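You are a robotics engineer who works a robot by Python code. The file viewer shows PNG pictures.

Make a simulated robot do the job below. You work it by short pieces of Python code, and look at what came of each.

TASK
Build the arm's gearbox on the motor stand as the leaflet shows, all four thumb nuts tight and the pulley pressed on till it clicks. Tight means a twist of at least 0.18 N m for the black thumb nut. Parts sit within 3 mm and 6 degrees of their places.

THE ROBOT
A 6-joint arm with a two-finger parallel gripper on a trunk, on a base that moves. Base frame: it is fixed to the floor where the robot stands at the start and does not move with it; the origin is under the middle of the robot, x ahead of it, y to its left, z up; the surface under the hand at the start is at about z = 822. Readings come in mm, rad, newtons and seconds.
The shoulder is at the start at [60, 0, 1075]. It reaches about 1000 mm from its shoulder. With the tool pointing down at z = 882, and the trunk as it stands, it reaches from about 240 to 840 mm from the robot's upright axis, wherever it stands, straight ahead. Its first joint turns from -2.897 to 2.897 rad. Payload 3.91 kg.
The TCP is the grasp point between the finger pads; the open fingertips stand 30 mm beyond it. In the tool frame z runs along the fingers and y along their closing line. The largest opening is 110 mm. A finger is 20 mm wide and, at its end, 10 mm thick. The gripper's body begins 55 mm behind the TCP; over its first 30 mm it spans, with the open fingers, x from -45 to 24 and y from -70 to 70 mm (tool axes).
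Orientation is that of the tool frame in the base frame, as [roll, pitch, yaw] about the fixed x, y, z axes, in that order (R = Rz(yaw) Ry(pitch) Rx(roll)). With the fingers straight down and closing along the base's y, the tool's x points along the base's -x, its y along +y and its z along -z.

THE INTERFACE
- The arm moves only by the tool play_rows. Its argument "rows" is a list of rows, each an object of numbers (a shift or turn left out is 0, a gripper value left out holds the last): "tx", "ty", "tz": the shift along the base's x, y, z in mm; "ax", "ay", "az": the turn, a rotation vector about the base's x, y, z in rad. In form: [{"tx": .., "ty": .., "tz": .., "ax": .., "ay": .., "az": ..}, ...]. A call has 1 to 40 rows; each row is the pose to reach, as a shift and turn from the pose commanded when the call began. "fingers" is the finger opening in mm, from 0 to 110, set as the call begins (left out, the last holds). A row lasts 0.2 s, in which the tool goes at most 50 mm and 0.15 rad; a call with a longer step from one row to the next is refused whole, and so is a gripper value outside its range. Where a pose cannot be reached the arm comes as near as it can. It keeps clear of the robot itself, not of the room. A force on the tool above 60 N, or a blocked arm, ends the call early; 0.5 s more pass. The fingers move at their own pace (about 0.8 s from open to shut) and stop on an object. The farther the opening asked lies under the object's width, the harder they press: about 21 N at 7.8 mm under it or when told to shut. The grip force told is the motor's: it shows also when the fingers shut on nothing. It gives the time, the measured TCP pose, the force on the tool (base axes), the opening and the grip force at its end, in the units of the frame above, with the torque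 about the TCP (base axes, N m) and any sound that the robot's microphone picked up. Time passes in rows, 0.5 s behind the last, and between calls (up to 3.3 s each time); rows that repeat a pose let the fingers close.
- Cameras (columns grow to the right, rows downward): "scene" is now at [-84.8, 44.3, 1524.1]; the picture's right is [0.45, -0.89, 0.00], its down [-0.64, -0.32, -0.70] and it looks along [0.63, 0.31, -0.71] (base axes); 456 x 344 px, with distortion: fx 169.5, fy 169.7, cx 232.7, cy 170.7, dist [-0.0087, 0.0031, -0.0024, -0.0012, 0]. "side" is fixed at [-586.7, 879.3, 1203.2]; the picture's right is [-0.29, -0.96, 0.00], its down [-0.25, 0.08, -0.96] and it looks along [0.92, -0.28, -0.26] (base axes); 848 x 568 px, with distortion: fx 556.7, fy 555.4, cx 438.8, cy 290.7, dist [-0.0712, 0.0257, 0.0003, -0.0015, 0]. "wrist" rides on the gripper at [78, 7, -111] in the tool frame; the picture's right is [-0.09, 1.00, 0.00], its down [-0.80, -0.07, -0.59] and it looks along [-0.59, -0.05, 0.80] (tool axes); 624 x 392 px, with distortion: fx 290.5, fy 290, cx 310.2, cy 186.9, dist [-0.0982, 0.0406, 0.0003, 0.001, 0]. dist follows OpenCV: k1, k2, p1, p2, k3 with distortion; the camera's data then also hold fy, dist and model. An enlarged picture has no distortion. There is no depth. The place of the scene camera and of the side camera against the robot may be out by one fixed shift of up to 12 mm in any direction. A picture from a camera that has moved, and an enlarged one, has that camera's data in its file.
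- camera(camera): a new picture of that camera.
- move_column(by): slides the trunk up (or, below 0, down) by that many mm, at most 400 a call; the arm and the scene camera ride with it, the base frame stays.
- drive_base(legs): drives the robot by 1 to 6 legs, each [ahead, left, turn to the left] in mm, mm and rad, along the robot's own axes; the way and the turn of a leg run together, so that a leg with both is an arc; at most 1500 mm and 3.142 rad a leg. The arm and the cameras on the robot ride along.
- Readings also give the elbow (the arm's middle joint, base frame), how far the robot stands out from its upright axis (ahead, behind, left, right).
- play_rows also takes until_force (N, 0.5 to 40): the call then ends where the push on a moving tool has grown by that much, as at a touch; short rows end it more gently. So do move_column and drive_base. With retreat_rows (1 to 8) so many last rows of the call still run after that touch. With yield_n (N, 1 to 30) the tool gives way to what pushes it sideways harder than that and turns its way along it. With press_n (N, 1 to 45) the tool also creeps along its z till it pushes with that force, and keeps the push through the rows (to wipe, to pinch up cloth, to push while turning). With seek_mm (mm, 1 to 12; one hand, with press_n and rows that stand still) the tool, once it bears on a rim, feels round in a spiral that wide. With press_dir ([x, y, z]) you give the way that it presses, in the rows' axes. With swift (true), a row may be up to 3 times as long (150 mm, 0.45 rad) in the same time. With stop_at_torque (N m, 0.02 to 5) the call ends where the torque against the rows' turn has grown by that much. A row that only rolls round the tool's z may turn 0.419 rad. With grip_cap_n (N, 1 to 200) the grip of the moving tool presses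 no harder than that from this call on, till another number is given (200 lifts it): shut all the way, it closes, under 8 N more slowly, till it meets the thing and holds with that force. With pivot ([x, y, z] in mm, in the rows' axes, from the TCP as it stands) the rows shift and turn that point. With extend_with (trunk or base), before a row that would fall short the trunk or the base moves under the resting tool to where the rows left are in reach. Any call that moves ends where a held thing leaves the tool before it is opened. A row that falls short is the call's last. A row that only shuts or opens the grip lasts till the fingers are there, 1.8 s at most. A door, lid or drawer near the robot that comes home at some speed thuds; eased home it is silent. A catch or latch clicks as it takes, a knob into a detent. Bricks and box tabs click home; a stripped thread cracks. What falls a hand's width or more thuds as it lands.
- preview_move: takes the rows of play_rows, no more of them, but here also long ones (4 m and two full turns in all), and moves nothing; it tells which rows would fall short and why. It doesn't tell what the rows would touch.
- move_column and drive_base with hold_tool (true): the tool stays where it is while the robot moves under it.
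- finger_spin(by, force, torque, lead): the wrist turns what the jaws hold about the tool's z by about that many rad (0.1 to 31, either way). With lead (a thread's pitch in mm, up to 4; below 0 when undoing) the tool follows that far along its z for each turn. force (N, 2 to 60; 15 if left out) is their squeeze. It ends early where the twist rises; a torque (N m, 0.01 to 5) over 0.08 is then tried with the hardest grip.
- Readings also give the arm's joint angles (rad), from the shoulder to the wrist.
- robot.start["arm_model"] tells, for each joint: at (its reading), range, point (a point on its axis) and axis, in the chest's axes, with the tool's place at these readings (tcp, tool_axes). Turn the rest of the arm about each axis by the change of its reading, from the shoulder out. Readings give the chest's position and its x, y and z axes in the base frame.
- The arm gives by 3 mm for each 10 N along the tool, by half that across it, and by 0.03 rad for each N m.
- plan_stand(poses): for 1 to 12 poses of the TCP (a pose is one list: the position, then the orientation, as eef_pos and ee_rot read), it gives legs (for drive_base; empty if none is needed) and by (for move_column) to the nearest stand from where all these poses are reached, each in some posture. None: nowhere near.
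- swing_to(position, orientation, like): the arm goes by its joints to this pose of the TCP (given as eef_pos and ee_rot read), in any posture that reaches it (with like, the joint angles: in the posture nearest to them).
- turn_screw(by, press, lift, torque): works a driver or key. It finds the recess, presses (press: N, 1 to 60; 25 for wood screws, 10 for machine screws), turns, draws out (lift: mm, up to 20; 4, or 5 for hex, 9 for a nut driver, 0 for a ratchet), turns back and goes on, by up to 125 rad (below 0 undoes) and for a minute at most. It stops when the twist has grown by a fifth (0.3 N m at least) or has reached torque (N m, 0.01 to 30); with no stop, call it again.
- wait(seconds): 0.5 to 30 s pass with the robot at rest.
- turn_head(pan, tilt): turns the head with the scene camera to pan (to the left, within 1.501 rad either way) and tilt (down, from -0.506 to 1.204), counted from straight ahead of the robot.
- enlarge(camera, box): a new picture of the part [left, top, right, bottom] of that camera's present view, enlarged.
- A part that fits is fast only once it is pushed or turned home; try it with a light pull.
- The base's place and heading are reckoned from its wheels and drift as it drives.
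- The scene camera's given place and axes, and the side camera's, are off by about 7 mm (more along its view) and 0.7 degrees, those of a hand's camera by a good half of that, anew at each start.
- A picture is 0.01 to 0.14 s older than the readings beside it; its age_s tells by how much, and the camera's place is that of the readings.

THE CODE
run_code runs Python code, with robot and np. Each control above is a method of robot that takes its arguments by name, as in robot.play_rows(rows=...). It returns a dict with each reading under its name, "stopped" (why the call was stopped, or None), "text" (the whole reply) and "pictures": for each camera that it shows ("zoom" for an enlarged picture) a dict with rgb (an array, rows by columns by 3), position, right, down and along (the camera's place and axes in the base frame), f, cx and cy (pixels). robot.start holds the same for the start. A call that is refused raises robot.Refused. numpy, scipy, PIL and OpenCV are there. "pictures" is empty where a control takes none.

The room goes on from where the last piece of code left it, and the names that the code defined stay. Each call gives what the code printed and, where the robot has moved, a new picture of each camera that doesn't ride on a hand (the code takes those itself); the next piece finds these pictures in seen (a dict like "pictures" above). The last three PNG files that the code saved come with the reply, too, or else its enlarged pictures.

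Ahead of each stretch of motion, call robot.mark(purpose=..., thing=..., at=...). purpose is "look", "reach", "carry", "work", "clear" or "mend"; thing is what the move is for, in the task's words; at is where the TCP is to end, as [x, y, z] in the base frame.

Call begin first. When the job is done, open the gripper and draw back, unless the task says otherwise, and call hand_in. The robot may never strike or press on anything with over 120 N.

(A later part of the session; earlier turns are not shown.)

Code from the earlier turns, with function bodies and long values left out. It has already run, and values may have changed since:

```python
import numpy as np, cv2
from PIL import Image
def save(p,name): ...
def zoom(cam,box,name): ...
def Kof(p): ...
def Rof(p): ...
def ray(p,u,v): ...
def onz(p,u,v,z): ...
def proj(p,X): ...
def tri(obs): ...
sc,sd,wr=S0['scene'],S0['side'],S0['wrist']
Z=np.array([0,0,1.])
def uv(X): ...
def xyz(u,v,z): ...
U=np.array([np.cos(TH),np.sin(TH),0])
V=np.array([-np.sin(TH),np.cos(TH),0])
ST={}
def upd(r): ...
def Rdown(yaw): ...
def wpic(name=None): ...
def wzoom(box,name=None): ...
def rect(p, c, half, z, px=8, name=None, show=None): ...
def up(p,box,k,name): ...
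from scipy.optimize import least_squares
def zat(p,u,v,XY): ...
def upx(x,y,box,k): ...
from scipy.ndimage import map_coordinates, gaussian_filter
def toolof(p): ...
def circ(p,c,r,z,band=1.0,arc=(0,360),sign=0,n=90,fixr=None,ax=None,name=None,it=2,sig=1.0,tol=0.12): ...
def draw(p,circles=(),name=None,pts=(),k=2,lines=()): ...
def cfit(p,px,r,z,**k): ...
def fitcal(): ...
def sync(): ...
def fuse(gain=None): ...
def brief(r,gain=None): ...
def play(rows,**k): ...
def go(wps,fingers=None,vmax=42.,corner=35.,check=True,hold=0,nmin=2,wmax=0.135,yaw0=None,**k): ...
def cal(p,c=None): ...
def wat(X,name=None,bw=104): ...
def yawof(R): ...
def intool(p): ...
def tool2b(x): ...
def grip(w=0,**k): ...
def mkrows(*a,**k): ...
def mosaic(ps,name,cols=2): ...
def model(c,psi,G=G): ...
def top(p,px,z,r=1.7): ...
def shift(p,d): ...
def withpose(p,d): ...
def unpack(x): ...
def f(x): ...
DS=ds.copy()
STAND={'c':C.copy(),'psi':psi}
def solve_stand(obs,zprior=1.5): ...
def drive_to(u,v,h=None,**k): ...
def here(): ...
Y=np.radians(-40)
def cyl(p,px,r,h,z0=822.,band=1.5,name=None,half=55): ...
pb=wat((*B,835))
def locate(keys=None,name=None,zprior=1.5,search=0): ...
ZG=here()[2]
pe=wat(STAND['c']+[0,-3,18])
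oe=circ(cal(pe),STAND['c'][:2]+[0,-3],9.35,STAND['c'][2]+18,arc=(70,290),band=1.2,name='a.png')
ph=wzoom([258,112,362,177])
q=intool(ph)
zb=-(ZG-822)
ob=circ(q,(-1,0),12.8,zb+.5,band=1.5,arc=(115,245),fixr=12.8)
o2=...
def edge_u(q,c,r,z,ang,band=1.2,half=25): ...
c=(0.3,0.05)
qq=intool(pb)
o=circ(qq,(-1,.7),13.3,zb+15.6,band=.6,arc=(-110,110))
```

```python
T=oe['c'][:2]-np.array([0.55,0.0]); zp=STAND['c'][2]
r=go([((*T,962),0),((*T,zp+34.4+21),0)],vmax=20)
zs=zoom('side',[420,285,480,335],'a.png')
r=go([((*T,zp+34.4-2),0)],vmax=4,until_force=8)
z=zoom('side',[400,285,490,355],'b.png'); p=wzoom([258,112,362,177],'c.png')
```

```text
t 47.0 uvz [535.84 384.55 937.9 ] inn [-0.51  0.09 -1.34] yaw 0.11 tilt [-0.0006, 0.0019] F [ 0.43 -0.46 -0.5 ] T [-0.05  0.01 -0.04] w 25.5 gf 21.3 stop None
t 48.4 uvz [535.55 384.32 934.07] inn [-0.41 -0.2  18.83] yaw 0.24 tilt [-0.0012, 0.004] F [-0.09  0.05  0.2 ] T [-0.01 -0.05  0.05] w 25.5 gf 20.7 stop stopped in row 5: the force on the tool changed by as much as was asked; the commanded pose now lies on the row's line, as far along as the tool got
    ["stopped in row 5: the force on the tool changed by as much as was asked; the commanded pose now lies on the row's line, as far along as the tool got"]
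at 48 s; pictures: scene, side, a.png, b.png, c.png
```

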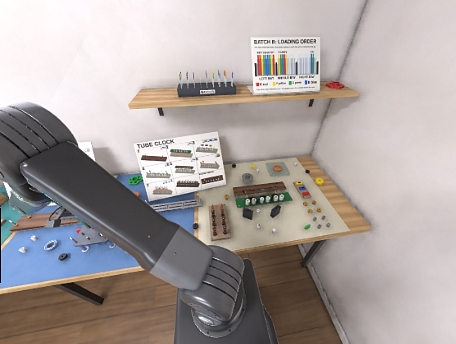

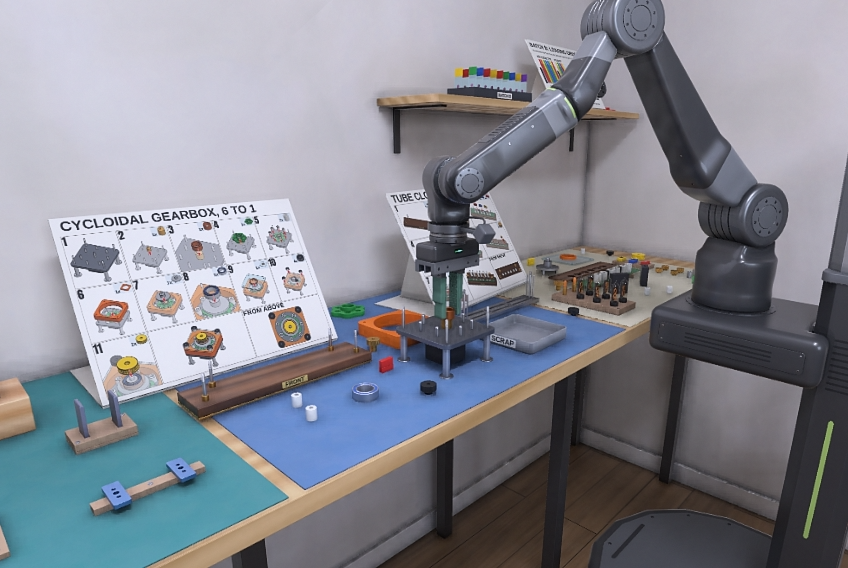

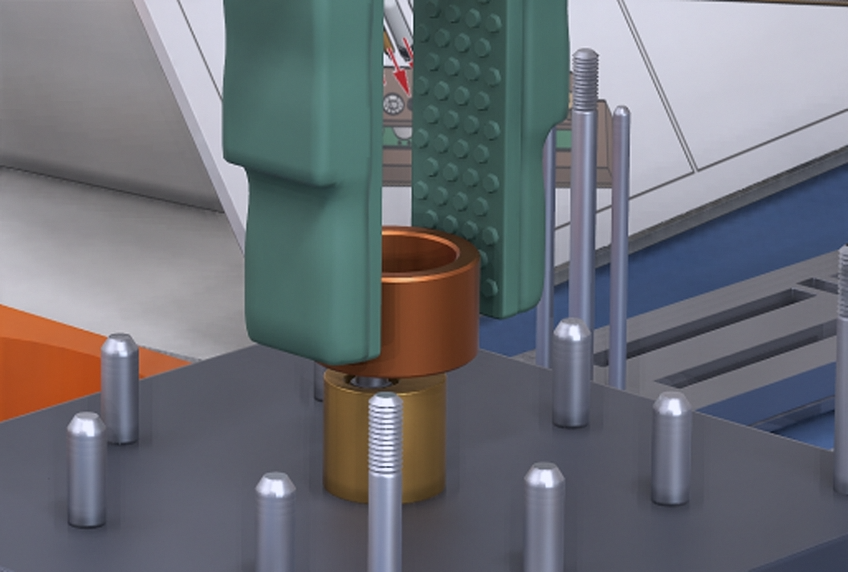

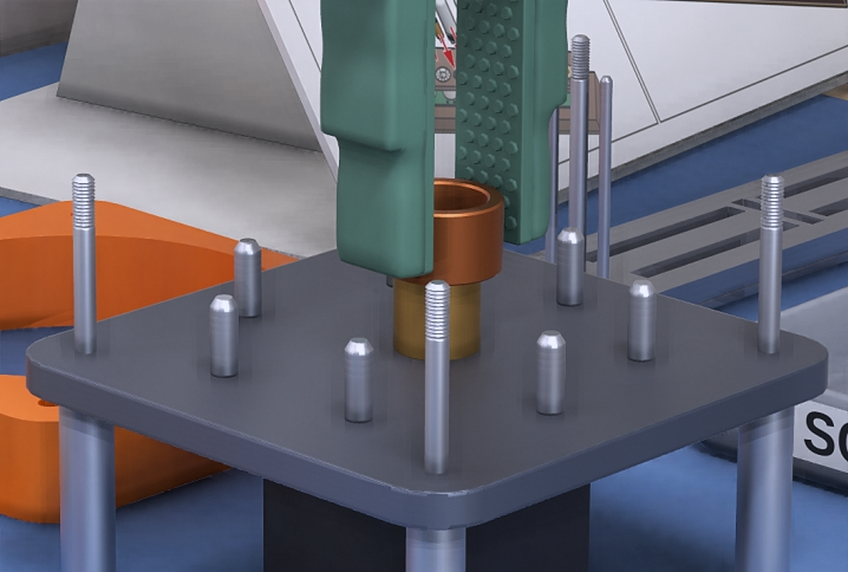

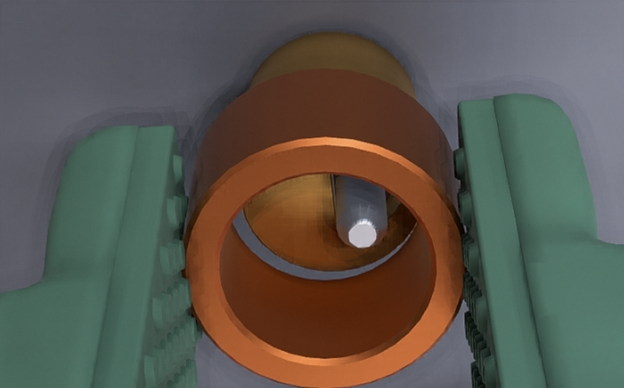

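```python
q=intool(p)
oe2=circ(q,(0,1),9.3,zb,band=1.0,arc=(-70,50),fixr=9.3); print('ecc top',oe2)
oi=circ(q,(0.7,0),10.3,zb,band=.5,arc=(-60,45)); print('bush inner bottom',oi)
ol=circ(q,(0,1),9.3,zb-18,band=1.5,arc=(130,230),fixr=9.3); print('ecc foot',ol)
ob=circ(q,(.7,0),13.3,zb+.4,band=1.,arc=(115,245),fixr=13.3); print('bush outer bottom',ob)
op=circ(q,uv(onz(q,362,233,zb+8.8)),1.42,zb+8.8,band=.6,sign=-1); print('pilot',op)
draw(q,[(oe2['c'],9.3),(oi['c'],oi['r']),(ol['c'],9.3),(ob['c'],13.3)],'a.png')
z=zoom('side',[430,300,470,335],'b.png')
```

```text
ecc top {'c': array([  1.08,   0.65, -34.38]), 'r': 9.3, 'rms': 0.025397103397105252, 'inl': 0.9333333333333333, 'px': array([331.26, 191.45])}
bush inner bottom {'c': array([  1.49,  -0.08, -34.38]), 'r': np.float64(9.842387305765428), 'rms': 0.022648156632487947, 'inl': 1.0, 'px': array([324.41, 195.64])}
ecc foot {'c': array([  1.04,   0.67, -52.38]), 'r': 9.3, 'rms': 0.032769986164487945, 'inl': 1.0, 'px': array([330.31, 111.6 ])}
bush outer bottom {'c': array([  0.8 ,  -0.04, -33.98]), 'r': 13.3, 'rms': 0.025934957444623805, 'inl': 1.0, 'px': array([324.23, 191.46])}
pilot {'c': array([  1.25,   3.58, -25.58]), 'r': np.float64(1.3890119719557052), 'rms': 0.08379392637063374, 'inl': 0.9777777777777777, 'px': array([362.21, 234.57])}
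at 48 s; pictures: a.png, b.png
```

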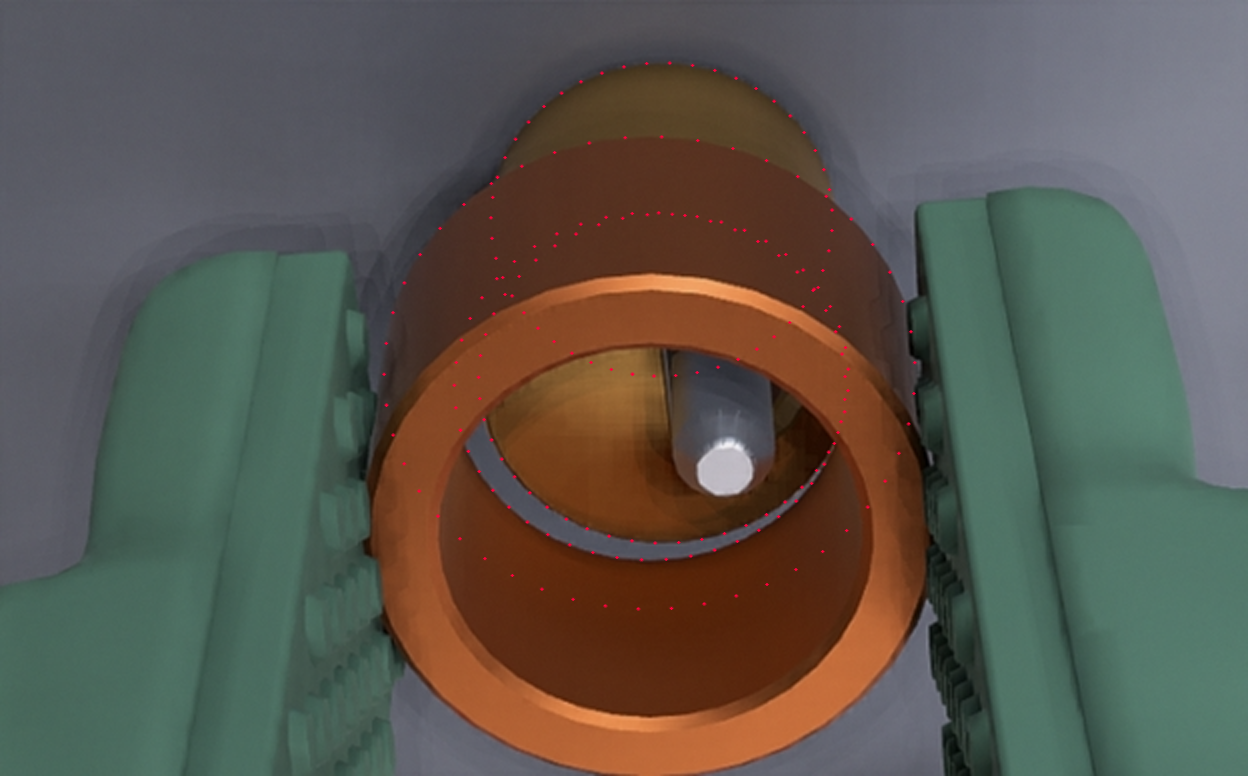

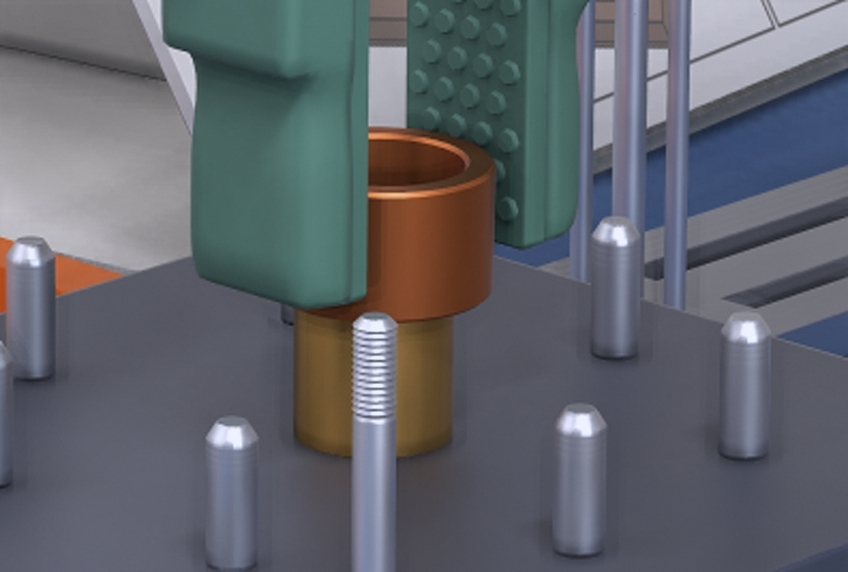

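```python
def step(ds,**k):
    """rows given as relative bench shifts (du,dv,dz[,dyaw])"""
    rows=[]
    for d in ds:
        x=xyz(*d[:3]); rows.append(dict(tx=float(x[0]),ty=float(x[1]),tz=float(x[2]),az=float(d[3]) if len(d)>3 else 0.))
    return play(rows,**k)
def down(dz,lat=(0,0),f=8,st=3.,pre=0.,**k):
    ds=[(lat[0],lat[1],pre)]*2 if (abs(lat[0])+abs(lat[1])>0) else []
    n=int(np.ceil((dz+pre)/st)); ds+=[(lat[0],lat[1],pre-(dz+pre)*(i+1)/n) for i in range(n)]
    return step(ds,until_force=f,**k)
r=down(20,(0.15,0.7),pre=0.5)
z=zoom('side',[430,300,470,335],'b.png'); p=wzoom([258,112,362,177],'c.png')
```

```text
t 50.4 uvz [535.63 384.95 915.05] inn [-0.14 -0.16  1.97] yaw 0.26 tilt [-0.0006, 0.0047] F [1.   0.59 4.2 ] T [0.01 0.03 0.02] w 25.5 gf 20.7 stop None
at 50 s; pictures: scene, side, b.png, c.png
```

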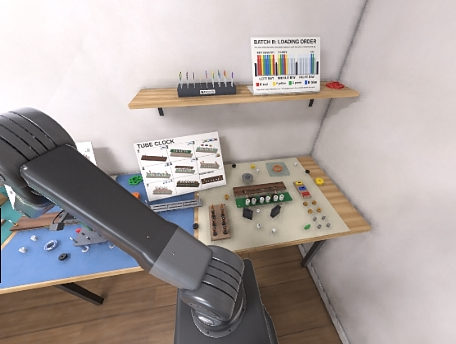

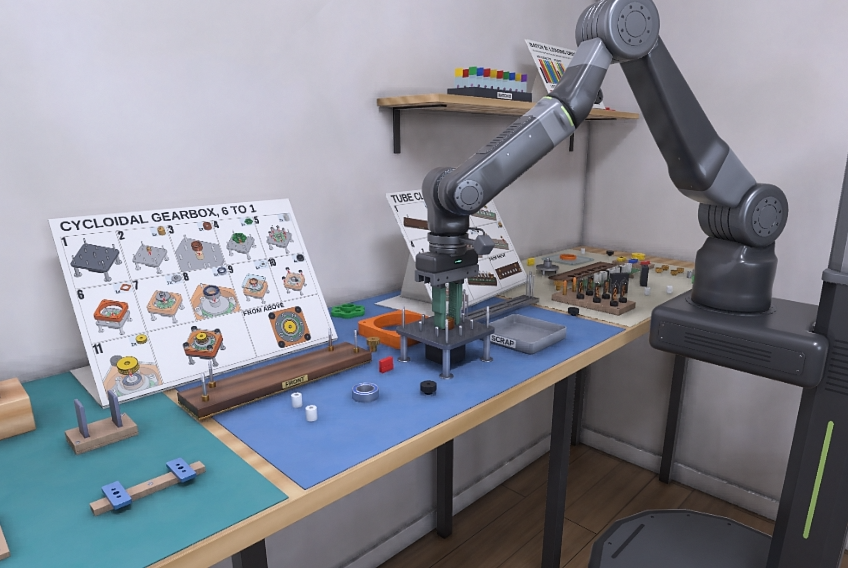

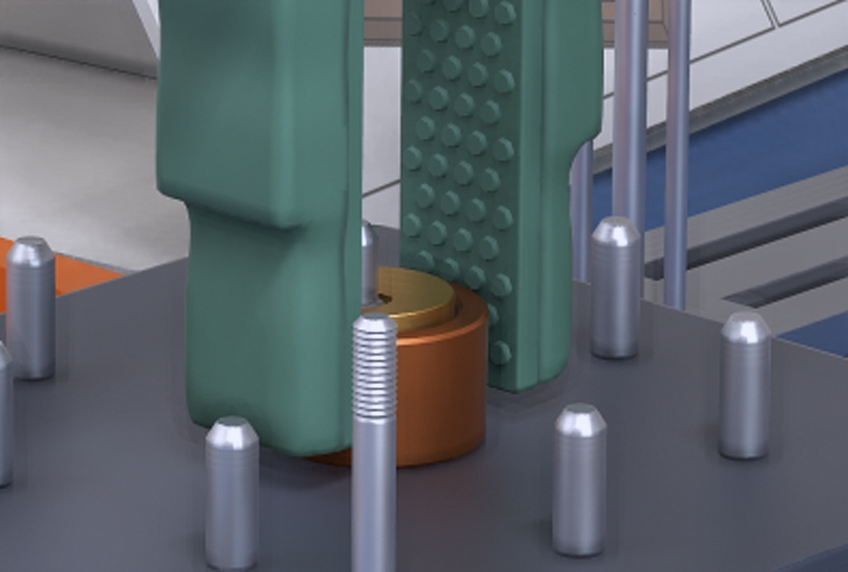

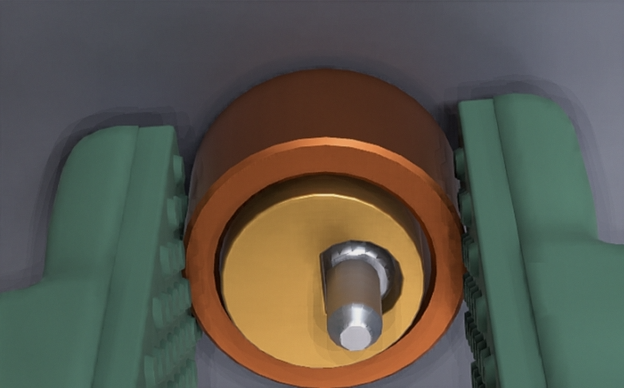

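```python
robot.mark(purpose='clear',thing='bush (copper ring)',at=xyz(*here()[:2],1010).tolist())
r=grip(40)
h=here(); r=go([((h[0],h[1],1010),0)],fingers=56)
p=wat(STAND['c']+[0,0,15],'a.png')
robot.mark(purpose='reach',thing='green cycloid disc',at=xyz(868,354,863).tolist())
r=drive_to(155,60)
p=wpic('b.png')
zc=zoom('scene',[100,125,250,235],'c.png')
```

```text
t 51.6 uvz [535.48 384.98 915.45] inn [-0.46  0.12  1.18] yaw 0.26 tilt [-0.001, 0.0047] F [-0.12 -0.85 -0.6 ] T [ 0.04 -0.   -0.03] w 40.6 gf 0.1 stop None
    ['mean force: [0.16, 0.2, 0.06]']
t 52.9 uvz [ 535.8   385.48 1009.84] inn [ 1.29  2.   -0.62] yaw -0.04 tilt [0.0012, -0.0027] F [0.37 0.26 0.  ] T [ 0.    0.04 -0.01] w 56.3 gf 0.0 stop None
t 54.6 uvz [ 534.19  540.7  1008.95] inn [-1.44  1.62 -1.79] yaw -0.01 tilt [0.0016, -0.0051] F [-0.2  -0.58 -0.3 ] T [-0.   -0.01  0.02] w 56.3 gf 0.0 stop None
base uv [155.64  60.63   0.  ] 0.014
at 55 s; pictures: scene, side, a.png, b.png, c.png
```

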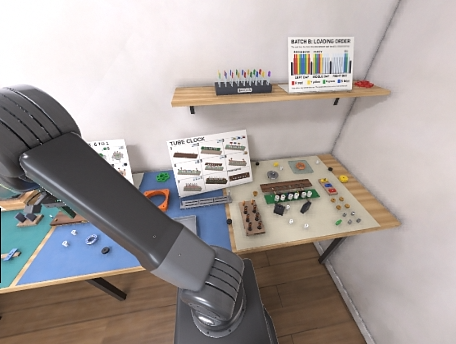

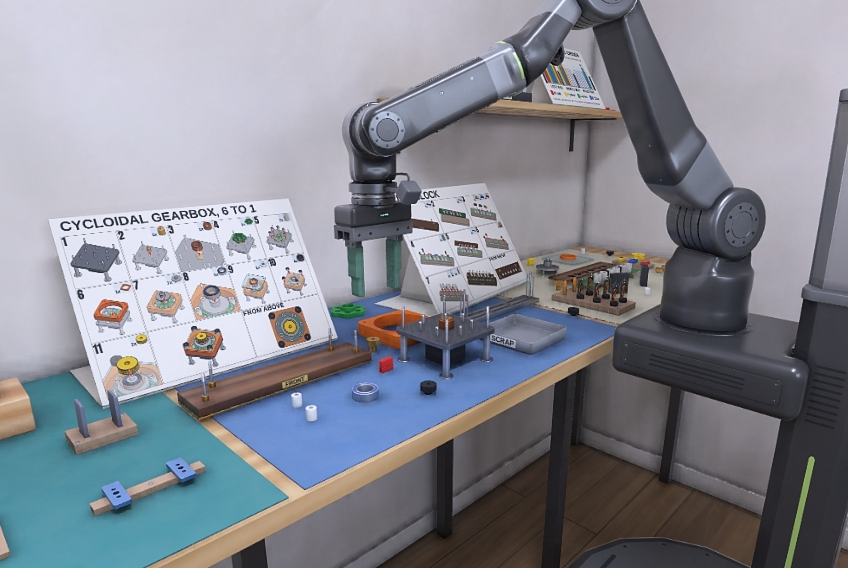

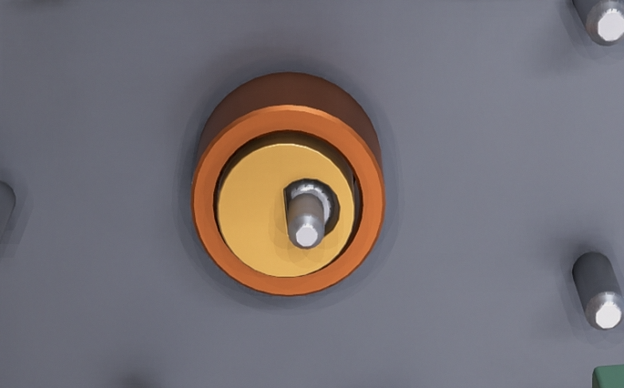

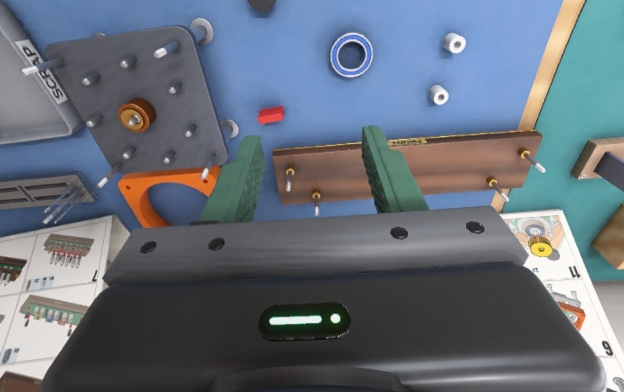

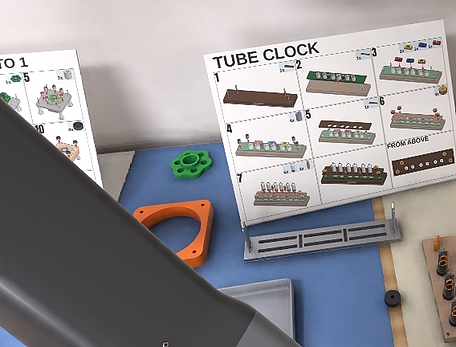

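```python
locate(search=6)
sdn=shift(seen['side'],DS); sd0=shift(sd,DS)
for n,a,b in [('clock top-left',(387,194),(203,55)),('clock bottom-left',(441,313),(244,226)),('clock top-right',(487,183),(443,20)),('gear top-right',(290,199),(76,50))]:
    X,e=tri([(sd0,*a),(zc,*b)]); print(n,uv(X),e)
print('gear bottom-right',uv(onz(sd0,336,340,822)),'clock bottom-right',uv(onz(sd0,527,277,822)),'green',uv(onz(zc,191,160,838)))
za=zoom('side',[255,295,325,355],'a.png')
zg=shift(zoom('side',[320,295,378,330],'b.png'),DS)
```

```text
stand [536.93 386.86 879.76] psi 0.45 {'p0': 1.1, 'p3': 0.4, 'p4': 1.7, 'p5': 1.5, 'p6': 0.7, 'sh': 3.0}
clock top-left [ 833.49  265.97 1090.14] [2.86, 2.86]
clock bottom-left [687.67 239.65 841.19] [2.08, 2.08]
clock top-right [ 890.57 -137.79 1093.57] [3.45, 3.45]
gear top-right [ 881.14  475.59 1088.97] [1.58, 1.58]
gear bottom-right [752.4  467.57 822.  ] clock bottom-right [ 810.75 -236.54  822.  ] green [872.08 358.71 838.  ]
at 55 s; pictures: a.png, b.png
```

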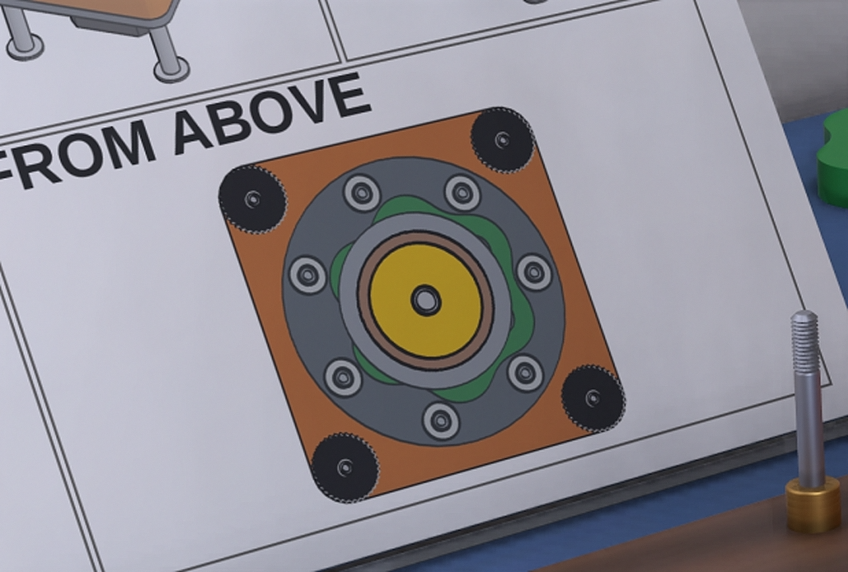

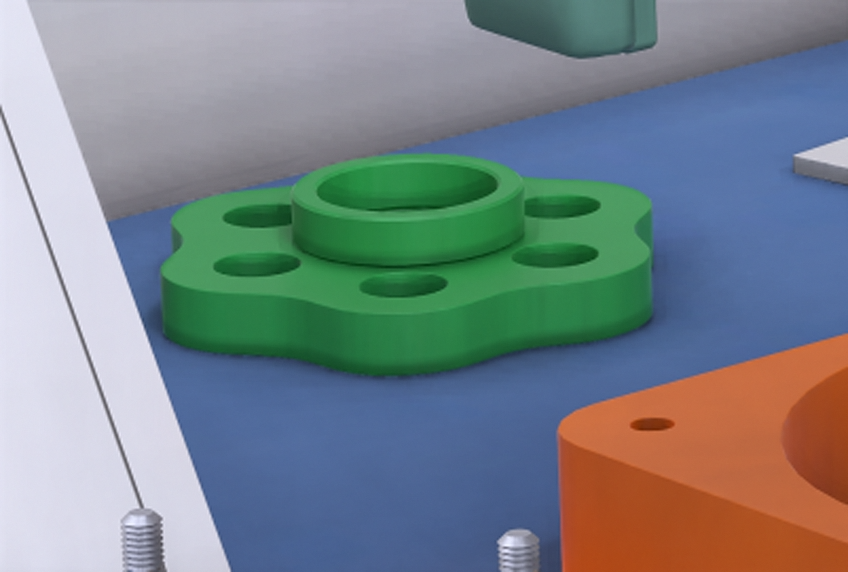

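```python
k=6; src=np.float32([(253,199),(503,140),(593,397),(345,467)]); dst=np.float32([(-52,-52),(52,-52),(52,52),(-52,52)])*k+420
H=cv2.getPerspectiveTransform(src,dst); Image.fromarray(cv2.warpPerspective(za['rgb'],H,(840,840),flags=cv2.INTER_CUBIC)).save('a.png')
gc=uv(onz(zg,407,184,838)); print(gc); XY=xyz(*gc)
D=np.linalg.norm(XY-zg['position']); print('mm/px',D/zg['f'])
rect(zg,gc,50,832,8,'b.png')
n=(zg['position']-XY); n[2]=0; n/=np.linalg.norm(n)
print('hub top',zat(zg,407,222,XY+n*17.5),'hub foot',zat(zg,407,264,XY+n*17.5),'lobe top',zat(zg,400,313,XY+n*40),'lobe foot',zat(zg,400,375,XY+n*40))
hs=[uv(onz(zg,*q,832)) for q in [(403,285),(256,265),(555,255),(266,215),(555,207)]]
for h in hs: d=h-gc; print(np.hypot(*d[:2]),np.degrees(np.arctan2(d[1],d[0])))
```

```text
[886.52 340.83 838.  ]
mm/px 0.15748531061851234
hub top 837.0364946997588 hub foot 830.3184814788724 lobe top 829.4474776943191 lobe foot 819.6532701956003
33.99293590225024 142.53859490715138
30.744613076194316 95.5162995165725
30.869599224310953 -170.07548435893952
22.82610440617114 37.745466575342604
23.110750540897836 -114.73432160330152
at 55 s; pictures: a.png, b.png
```

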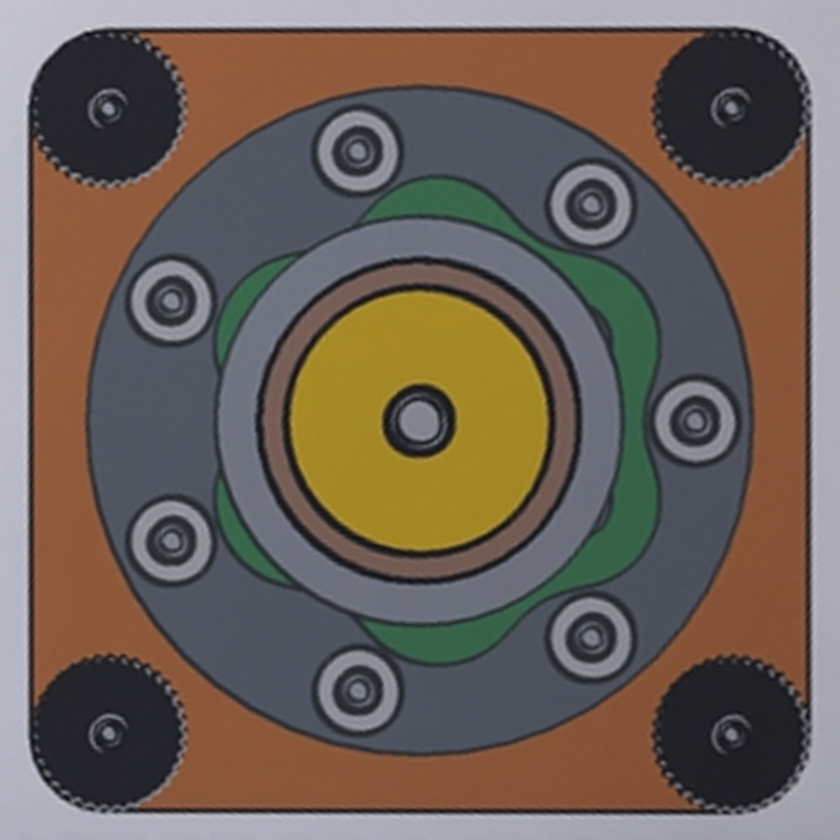

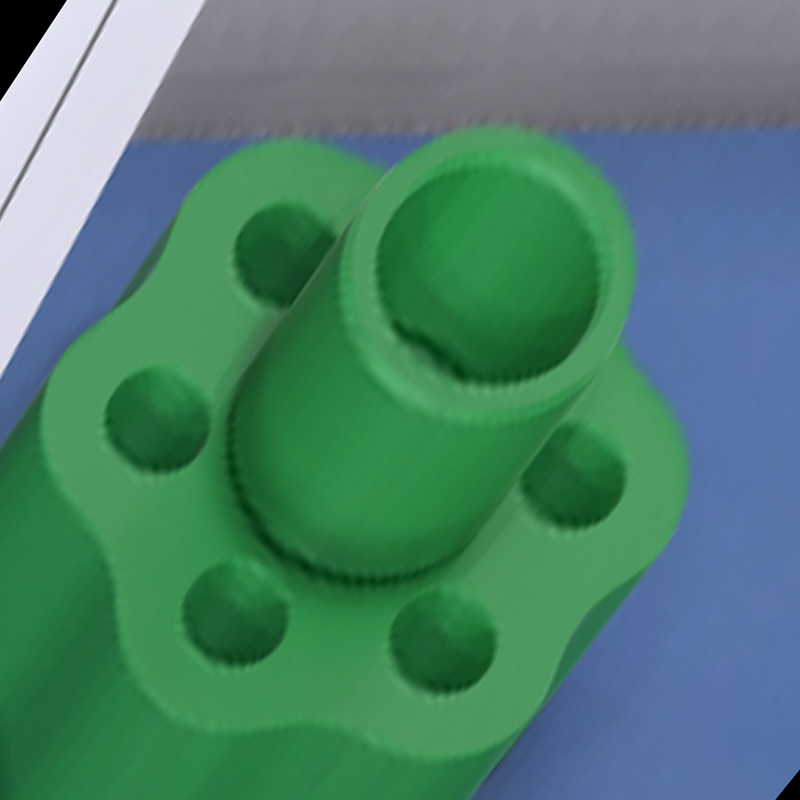

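```python
Y=np.radians(16)
r=go([((680,375,1000),np.radians(8)),((870,358,925),Y)],corner=70)
p=wpic('a.png'); pg=wat((872,358,832),'b.png',bw=170)
```

```text
t 57.6 uvz [869.67 357.96 924.56] inn [-0.98 -0.13 -1.33] yaw 16.0 tilt [-0.0019, -0.0024] F [ 0.31 -0.06  0.9 ] T [0. 0. 0.] w 56.3 gf 0.0 stop None
at 58 s; pictures: scene, side, a.png, b.png
```

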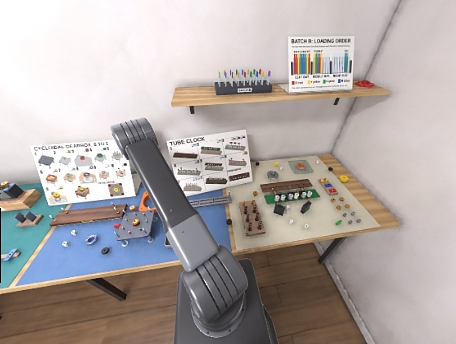

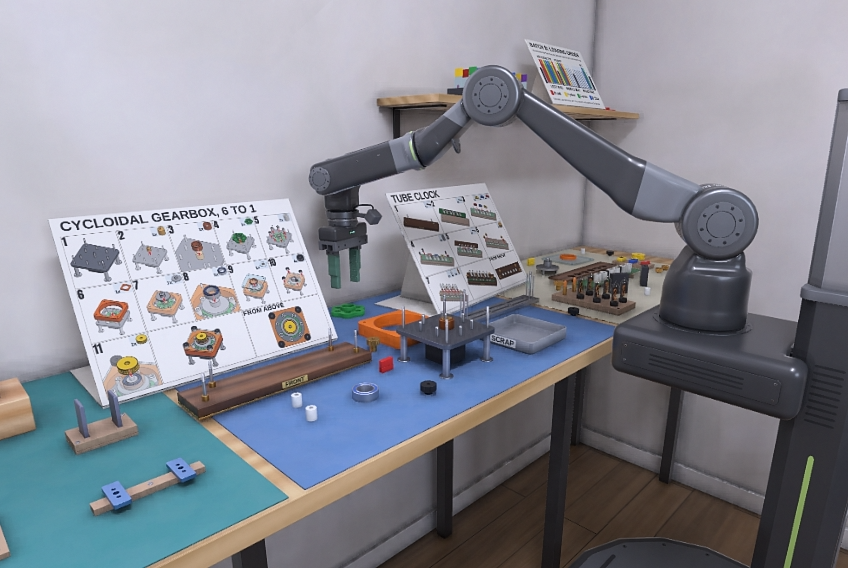

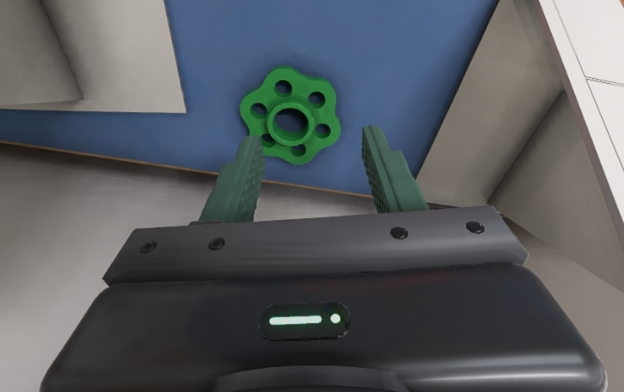

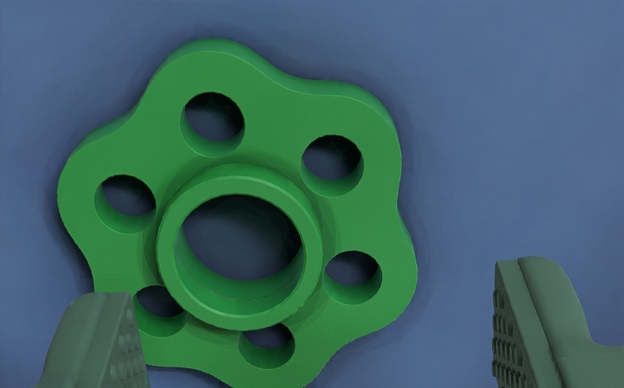

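```python
def holes(q,pxs,z,r=6.5,band=1.0,verbose=True):
    os_=[circ(q,uv(onz(q,*px,z)),r,z,band=band) for px in pxs]
    for o in os_:
        if verbose: print('  hole',o['c'],round(o['r'],2),round(o['inl'],2))
    return os_
def ringfit(os_,n=6,R=None):
    P_=np.array([o['c'][:2] for o in os_])
    def ff(x):
        d=P_-x[:2]; a=np.arctan2(d[:,1],d[:,0]); k=np.round((a-x[3])/(2*np.pi/n)); aa=x[3]+k*2*np.pi/n
        return (d-(R or x[2])*np.c_[np.cos(aa),np.sin(aa)]).ravel()
    from itertools import product
    A=np.c_[2*P_,np.ones(len(P_))]; c=np.linalg.lstsq(A,(P_**2).sum(1),rcond=None)[0][:2]; d=P_[0]-c
    s=least_squares(ff,[*c,np.linalg.norm(d),np.arctan2(d[1],d[0])]); x=s.x
    print('centre',x[:2],'R',round(x[2],2),'angle',round(np.degrees(x[3])%(360/n),2),'res',np.abs(s.fun).max().round(2)); return x
q=cal(pg); xg=ringfit(holes(q,[(212,124),(332,166),(353,277),(125,204)],832))
for zz in (838,839): print(circ(q,xg[:2],13.8,zz,band=1.2,arc=(110,280)))
pf=cal(p); print(uv(onz(pf,168,0,824)),uv(onz(pf,187,113,824)),uv(onz(pf,420,176,822)),uv(onz(pf,380,195,822)),uv(onz(pf,187,165,822)))
```

```text
hole [860.52 334.54 832.  ] 6.62 0.93
  hole [864.31 360.27 832.  ] 6.63 0.91
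  hole [888.41 369.94 832.  ] 6.58 0.96
  hole [880.81 318.37 832.  ] 6.57 1.0
centre [884.66 344.14] R 26.02 angle 21.63 res 0.06
{'c': array([885.31, 344.12, 838.  ]), 'r': np.float64(13.948910185774759), 'rms': 0.05299272804992566, 'inl': 1.0, 'px': array([238.88, 256.09])}
{'c': array([884.84, 344.11, 839.  ]), 'r': np.float64(13.886091233047003), 'rms': 0.048021986245836104, 'inl': 1.0, 'px': array([238.9 , 256.12])}
[817.1  250.79 824.  ] [896.36 260.02 824.  ] [920.35 470.72 822.  ] [949.17 441.   822.  ] [949.19 256.41 822.  ]
at 58 s; pictures: none, as the robot has not moved
```

```python
za=shift(zoom('side',[290,130,440,300],'a.png'),DS); zb_=zoom('scene',[110,120,200,200],'b.png')
print(uv(onz(pf,82,98,824)))
h=here()
draw(za,[((h[0],h[1],h[2]+205),50),((h[0],h[1],h[2]+100),50)],'a.png',pts=[(833,266,1090),(h[0],h[1],h[2]+205),(h[0],h[1],h[2]-30)],k=1)
print(ST['r']['stands out'],ST['r']['joint angles'],uv(ST['r']['elbow']))
```

```text
[897.86 174.64 824.  ]
[768.0, 280.0, 399.0, 280.0] [-0.506, 1.201, 0.0, 0.649, -0.003, 1.297, 0.241] [ 547.06  249.11 1277.3 ]
at 58 s; pictures: b.png, a.png
```

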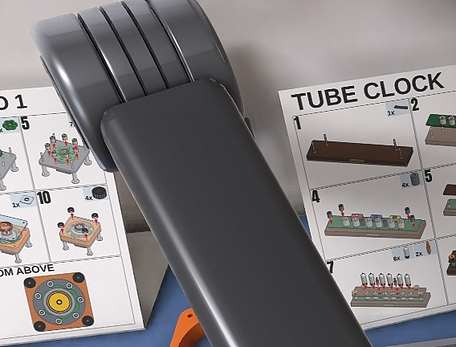

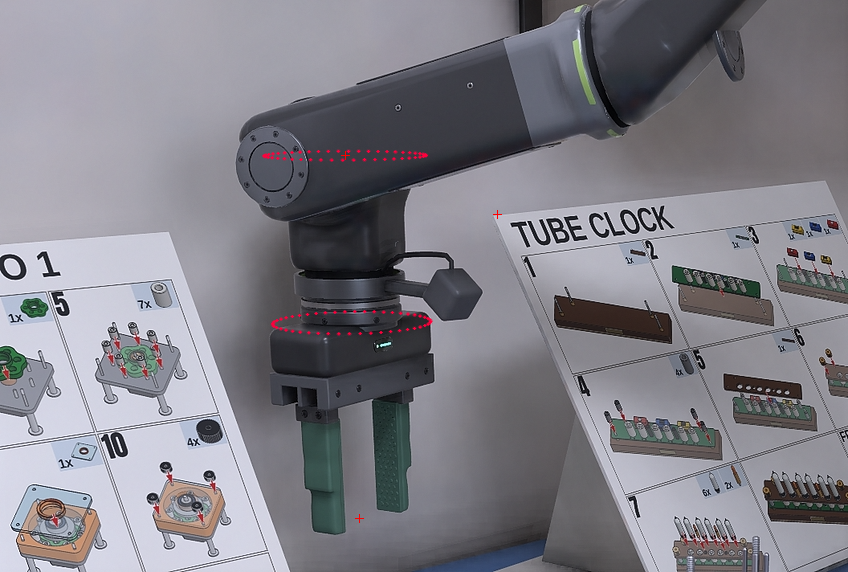

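```python
B=xg[:2]
r=go([((*B,895),Y),((*B,866),Y)],vmax=22)
pg2=wzoom([215,75,415,200],'a.png'); q=intool(pg2)
draw(q,[((0,0,832-here()[2]),26)],'b.png')
zg=shift(zoom('side',[320,285,378,330],'c.png'),DS)
```

```text
t 59.0 uvz [884.77 343.75 866.12] inn [ 0.44 -1.57  0.47] yaw 16.01 tilt [0.0025, 0.0007] F [ 0.01  0.45 -0.1 ] T [-0.01  0.02  0.02] w 56.3 gf 0.1 stop None
at 59 s; pictures: scene, side, a.png, b.png, c.png
```

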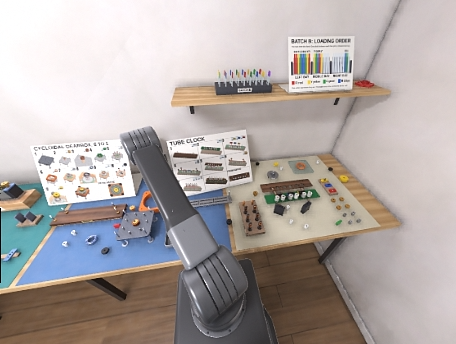

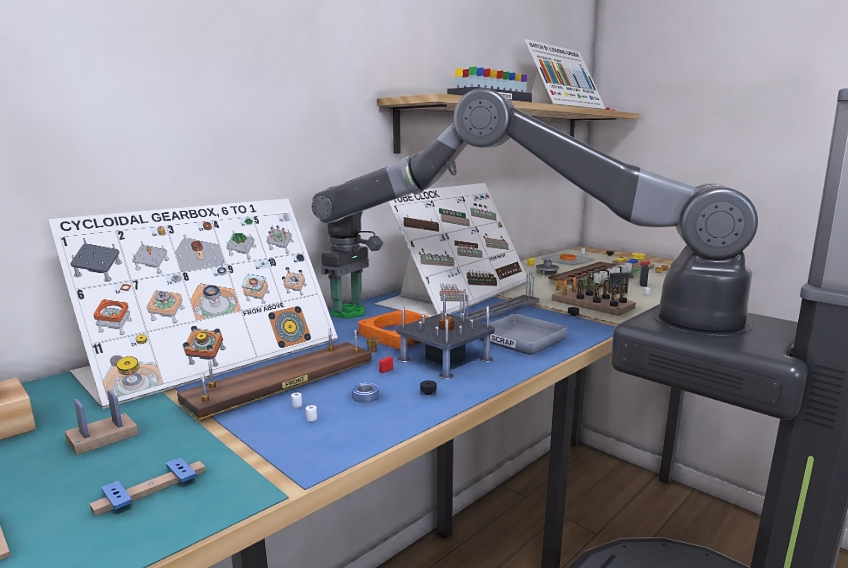

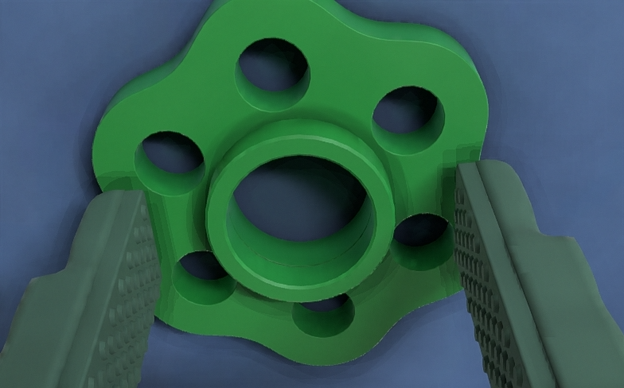

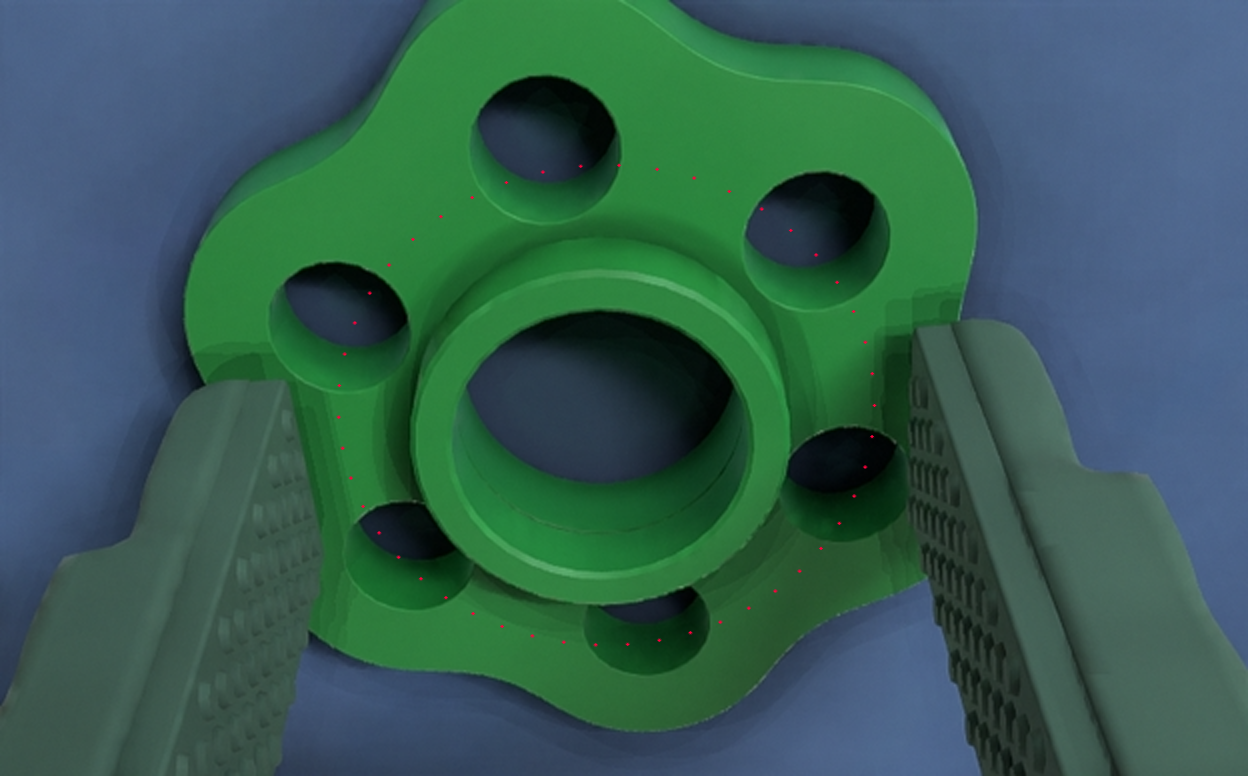

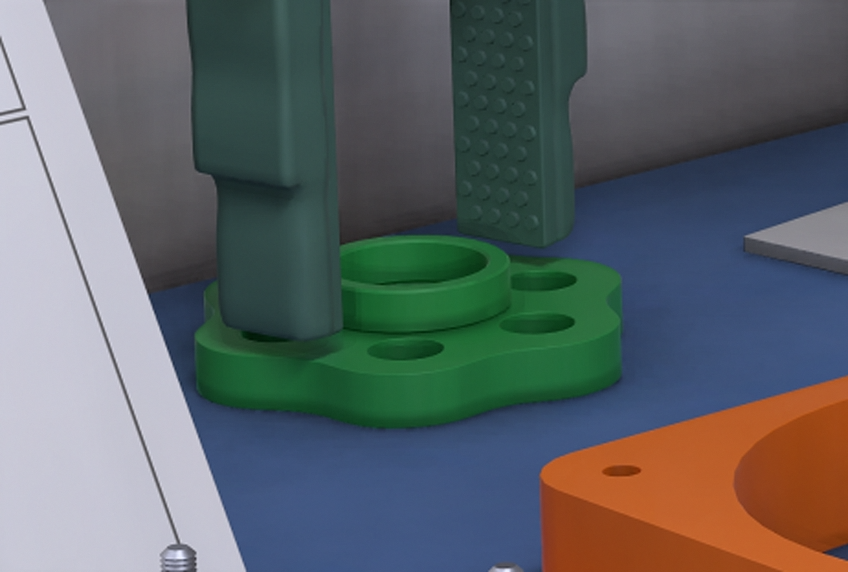

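```python
def discfit(q,z0,c0=(0,0),a0=5.6,idx=(2,3,4),R=26.,band=1.5,extra=()):
    """disc pose from its holes; returns centre, z of the face, angle"""
    obs=[]
    for i in idx:
        a=np.radians(a0+60*i); o=circ(q,np.array(c0)+R*np.array([np.cos(a),np.sin(a)]),6.6,z0,band=band); obs.append((i,o)); print('  ',i,o['c'],round(o['r'],2),round(o['inl'],2))
    def ff(x): return np.concatenate([proj(q,xyz(x[0]+R*np.cos(x[3]+i*np.pi/3),x[1]+R*np.sin(x[3]+i*np.pi/3),x[2]))[0]-o['px'] for i,o in obs])
    s=least_squares(ff,[*c0,z0,np.radians(a0)],x_scale=[1,1,1,.03]); print('disc',s.x[:3],round(np.degrees(s.x[3]),2),np.abs(s.fun).max().round(2)); return s.x
xd=discfit(q,-34,(-2,-.3),5.6,idx=(2,3,4))
```

```text
2 [-16.97  20.62 -34.  ] 6.64 0.96
   3 [-27.54  -3.01 -34.  ] 6.68 0.96
   4 [-12.49 -24.07 -34.  ] 6.67 0.86
disc [ -1.55  -0.45 -34.48] 5.72 0.3
at 59 s; pictures: none, as the robot has not moved
```

```python
def t2b(d):
    y=yawof(ST['R']); return np.array([d[0]*np.cos(y)-d[1]*np.sin(y),d[0]*np.sin(y)+d[1]*np.cos(y)])
d=t2b(xd[:2]); r=step([(d[0]*.7,d[1]*.7,-2.4),(d[0],d[1],-3.5)])
r=grip(0)
pg3=wzoom([215,75,415,200],'a.png'); xd=discfit(intool(pg3),-31,(0,0),5.7)
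```

```text
t 59.6 uvz [883.43 342.72 862.66] inn [ 0.11 -0.66  0.15] yaw 16.02 tilt [0.004, 0.0012] F [ 0.79 -0.43  0.7 ] T [-0.01  0.    0.  ] w 56.3 gf 0.1 stop None
t 60.6 uvz [883.42 342.56 862.73] inn [-0.04 -0.65  0.29] yaw 16.01 tilt [0.004, 0.0005] F [-0.14 -0.04  0.7 ] T [-0.01 -0.05 -0.03] w 34.7 gf 20.8 stop None
    ['mean force: [0.07, -0.4, -0.1]']
   2 [-14.82  21.07 -31.  ] 6.69 0.84
   3 [-25.45  -2.61 -31.  ] 6.68 1.0
   4 [-10.44 -23.7  -31.  ] 6.62 0.76
disc [  0.47  -0.06 -31.26] 5.62 0.36
at 61 s; pictures: scene, side, a.png
```

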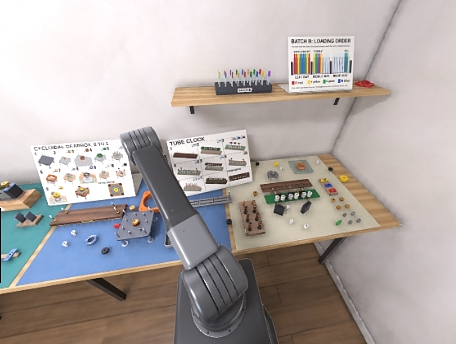

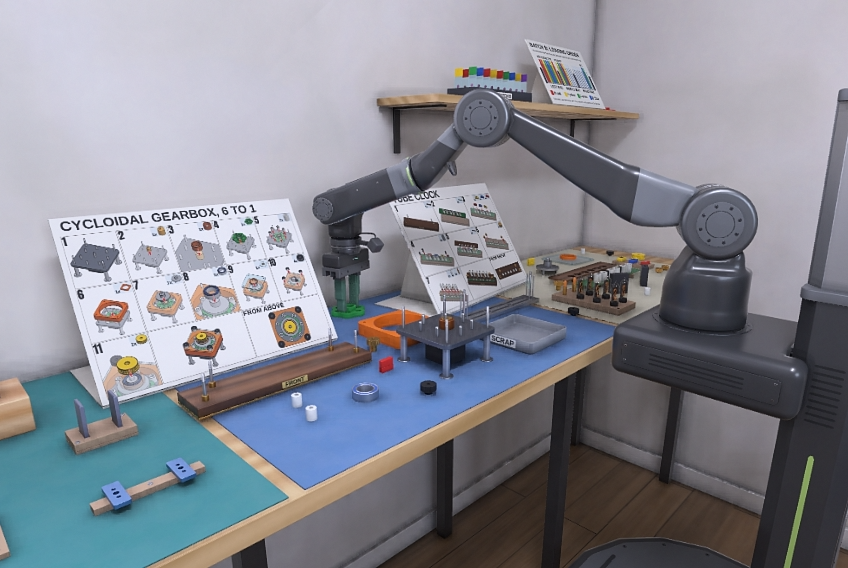

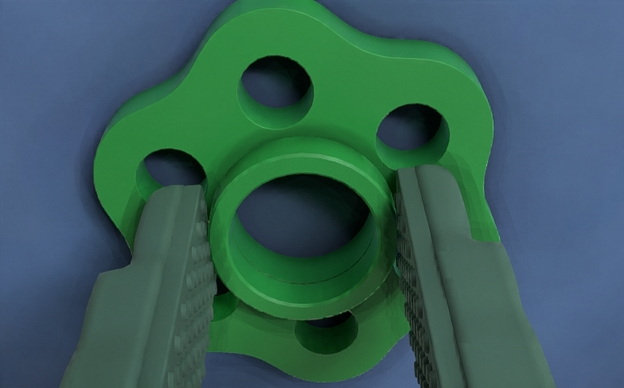

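```python
robot.mark(purpose='carry',thing='green cycloid disc',at=xyz(537,384,922).tolist())
h=here(); Y=np.radians(-5)
r=go([((h[0]-3,h[1],935),np.radians(15)),((700,372,990),np.radians(5)),((537,384,982),Y)],corner=50)
p=wpic('a.png'); ob_=locate(['sFR','sFL','sBL','sBR','p0','p1','p2','p6','p3'],name='b.png',search=2)
pg4=wzoom([215,75,415,200]); xd=discfit(intool(pg4),-31,(0,0),5.7)
```

```text
t 63.4 uvz [537.08 384.65 981.83] inn [ 0.3   2.61 -0.68] yaw -4.9 tilt [-0.0007, -0.0011] F [0.87 0.55 0.3 ] T [-0.02  0.   -0.01] w 34.7 gf 21.6 stop None
stand [538.38 384.79 879.87] psi 0.48 {'sFL': 0.4, 'sBL': 9.4, 'sBR': 28.7, 'p1': 3.6, 'p2': 2.5, 'p6': 34.4}
   2 [-14.86  21.02 -31.  ] 6.69 0.84
   3 [-25.56  -2.59 -31.  ] 6.66 0.97
   4 [-10.49 -23.65 -31.  ] 6.67 0.71
disc [  0.5   -0.08 -31.5 ] 5.59 0.05
at 63 s; pictures: scene, side, a.png, b.png
```

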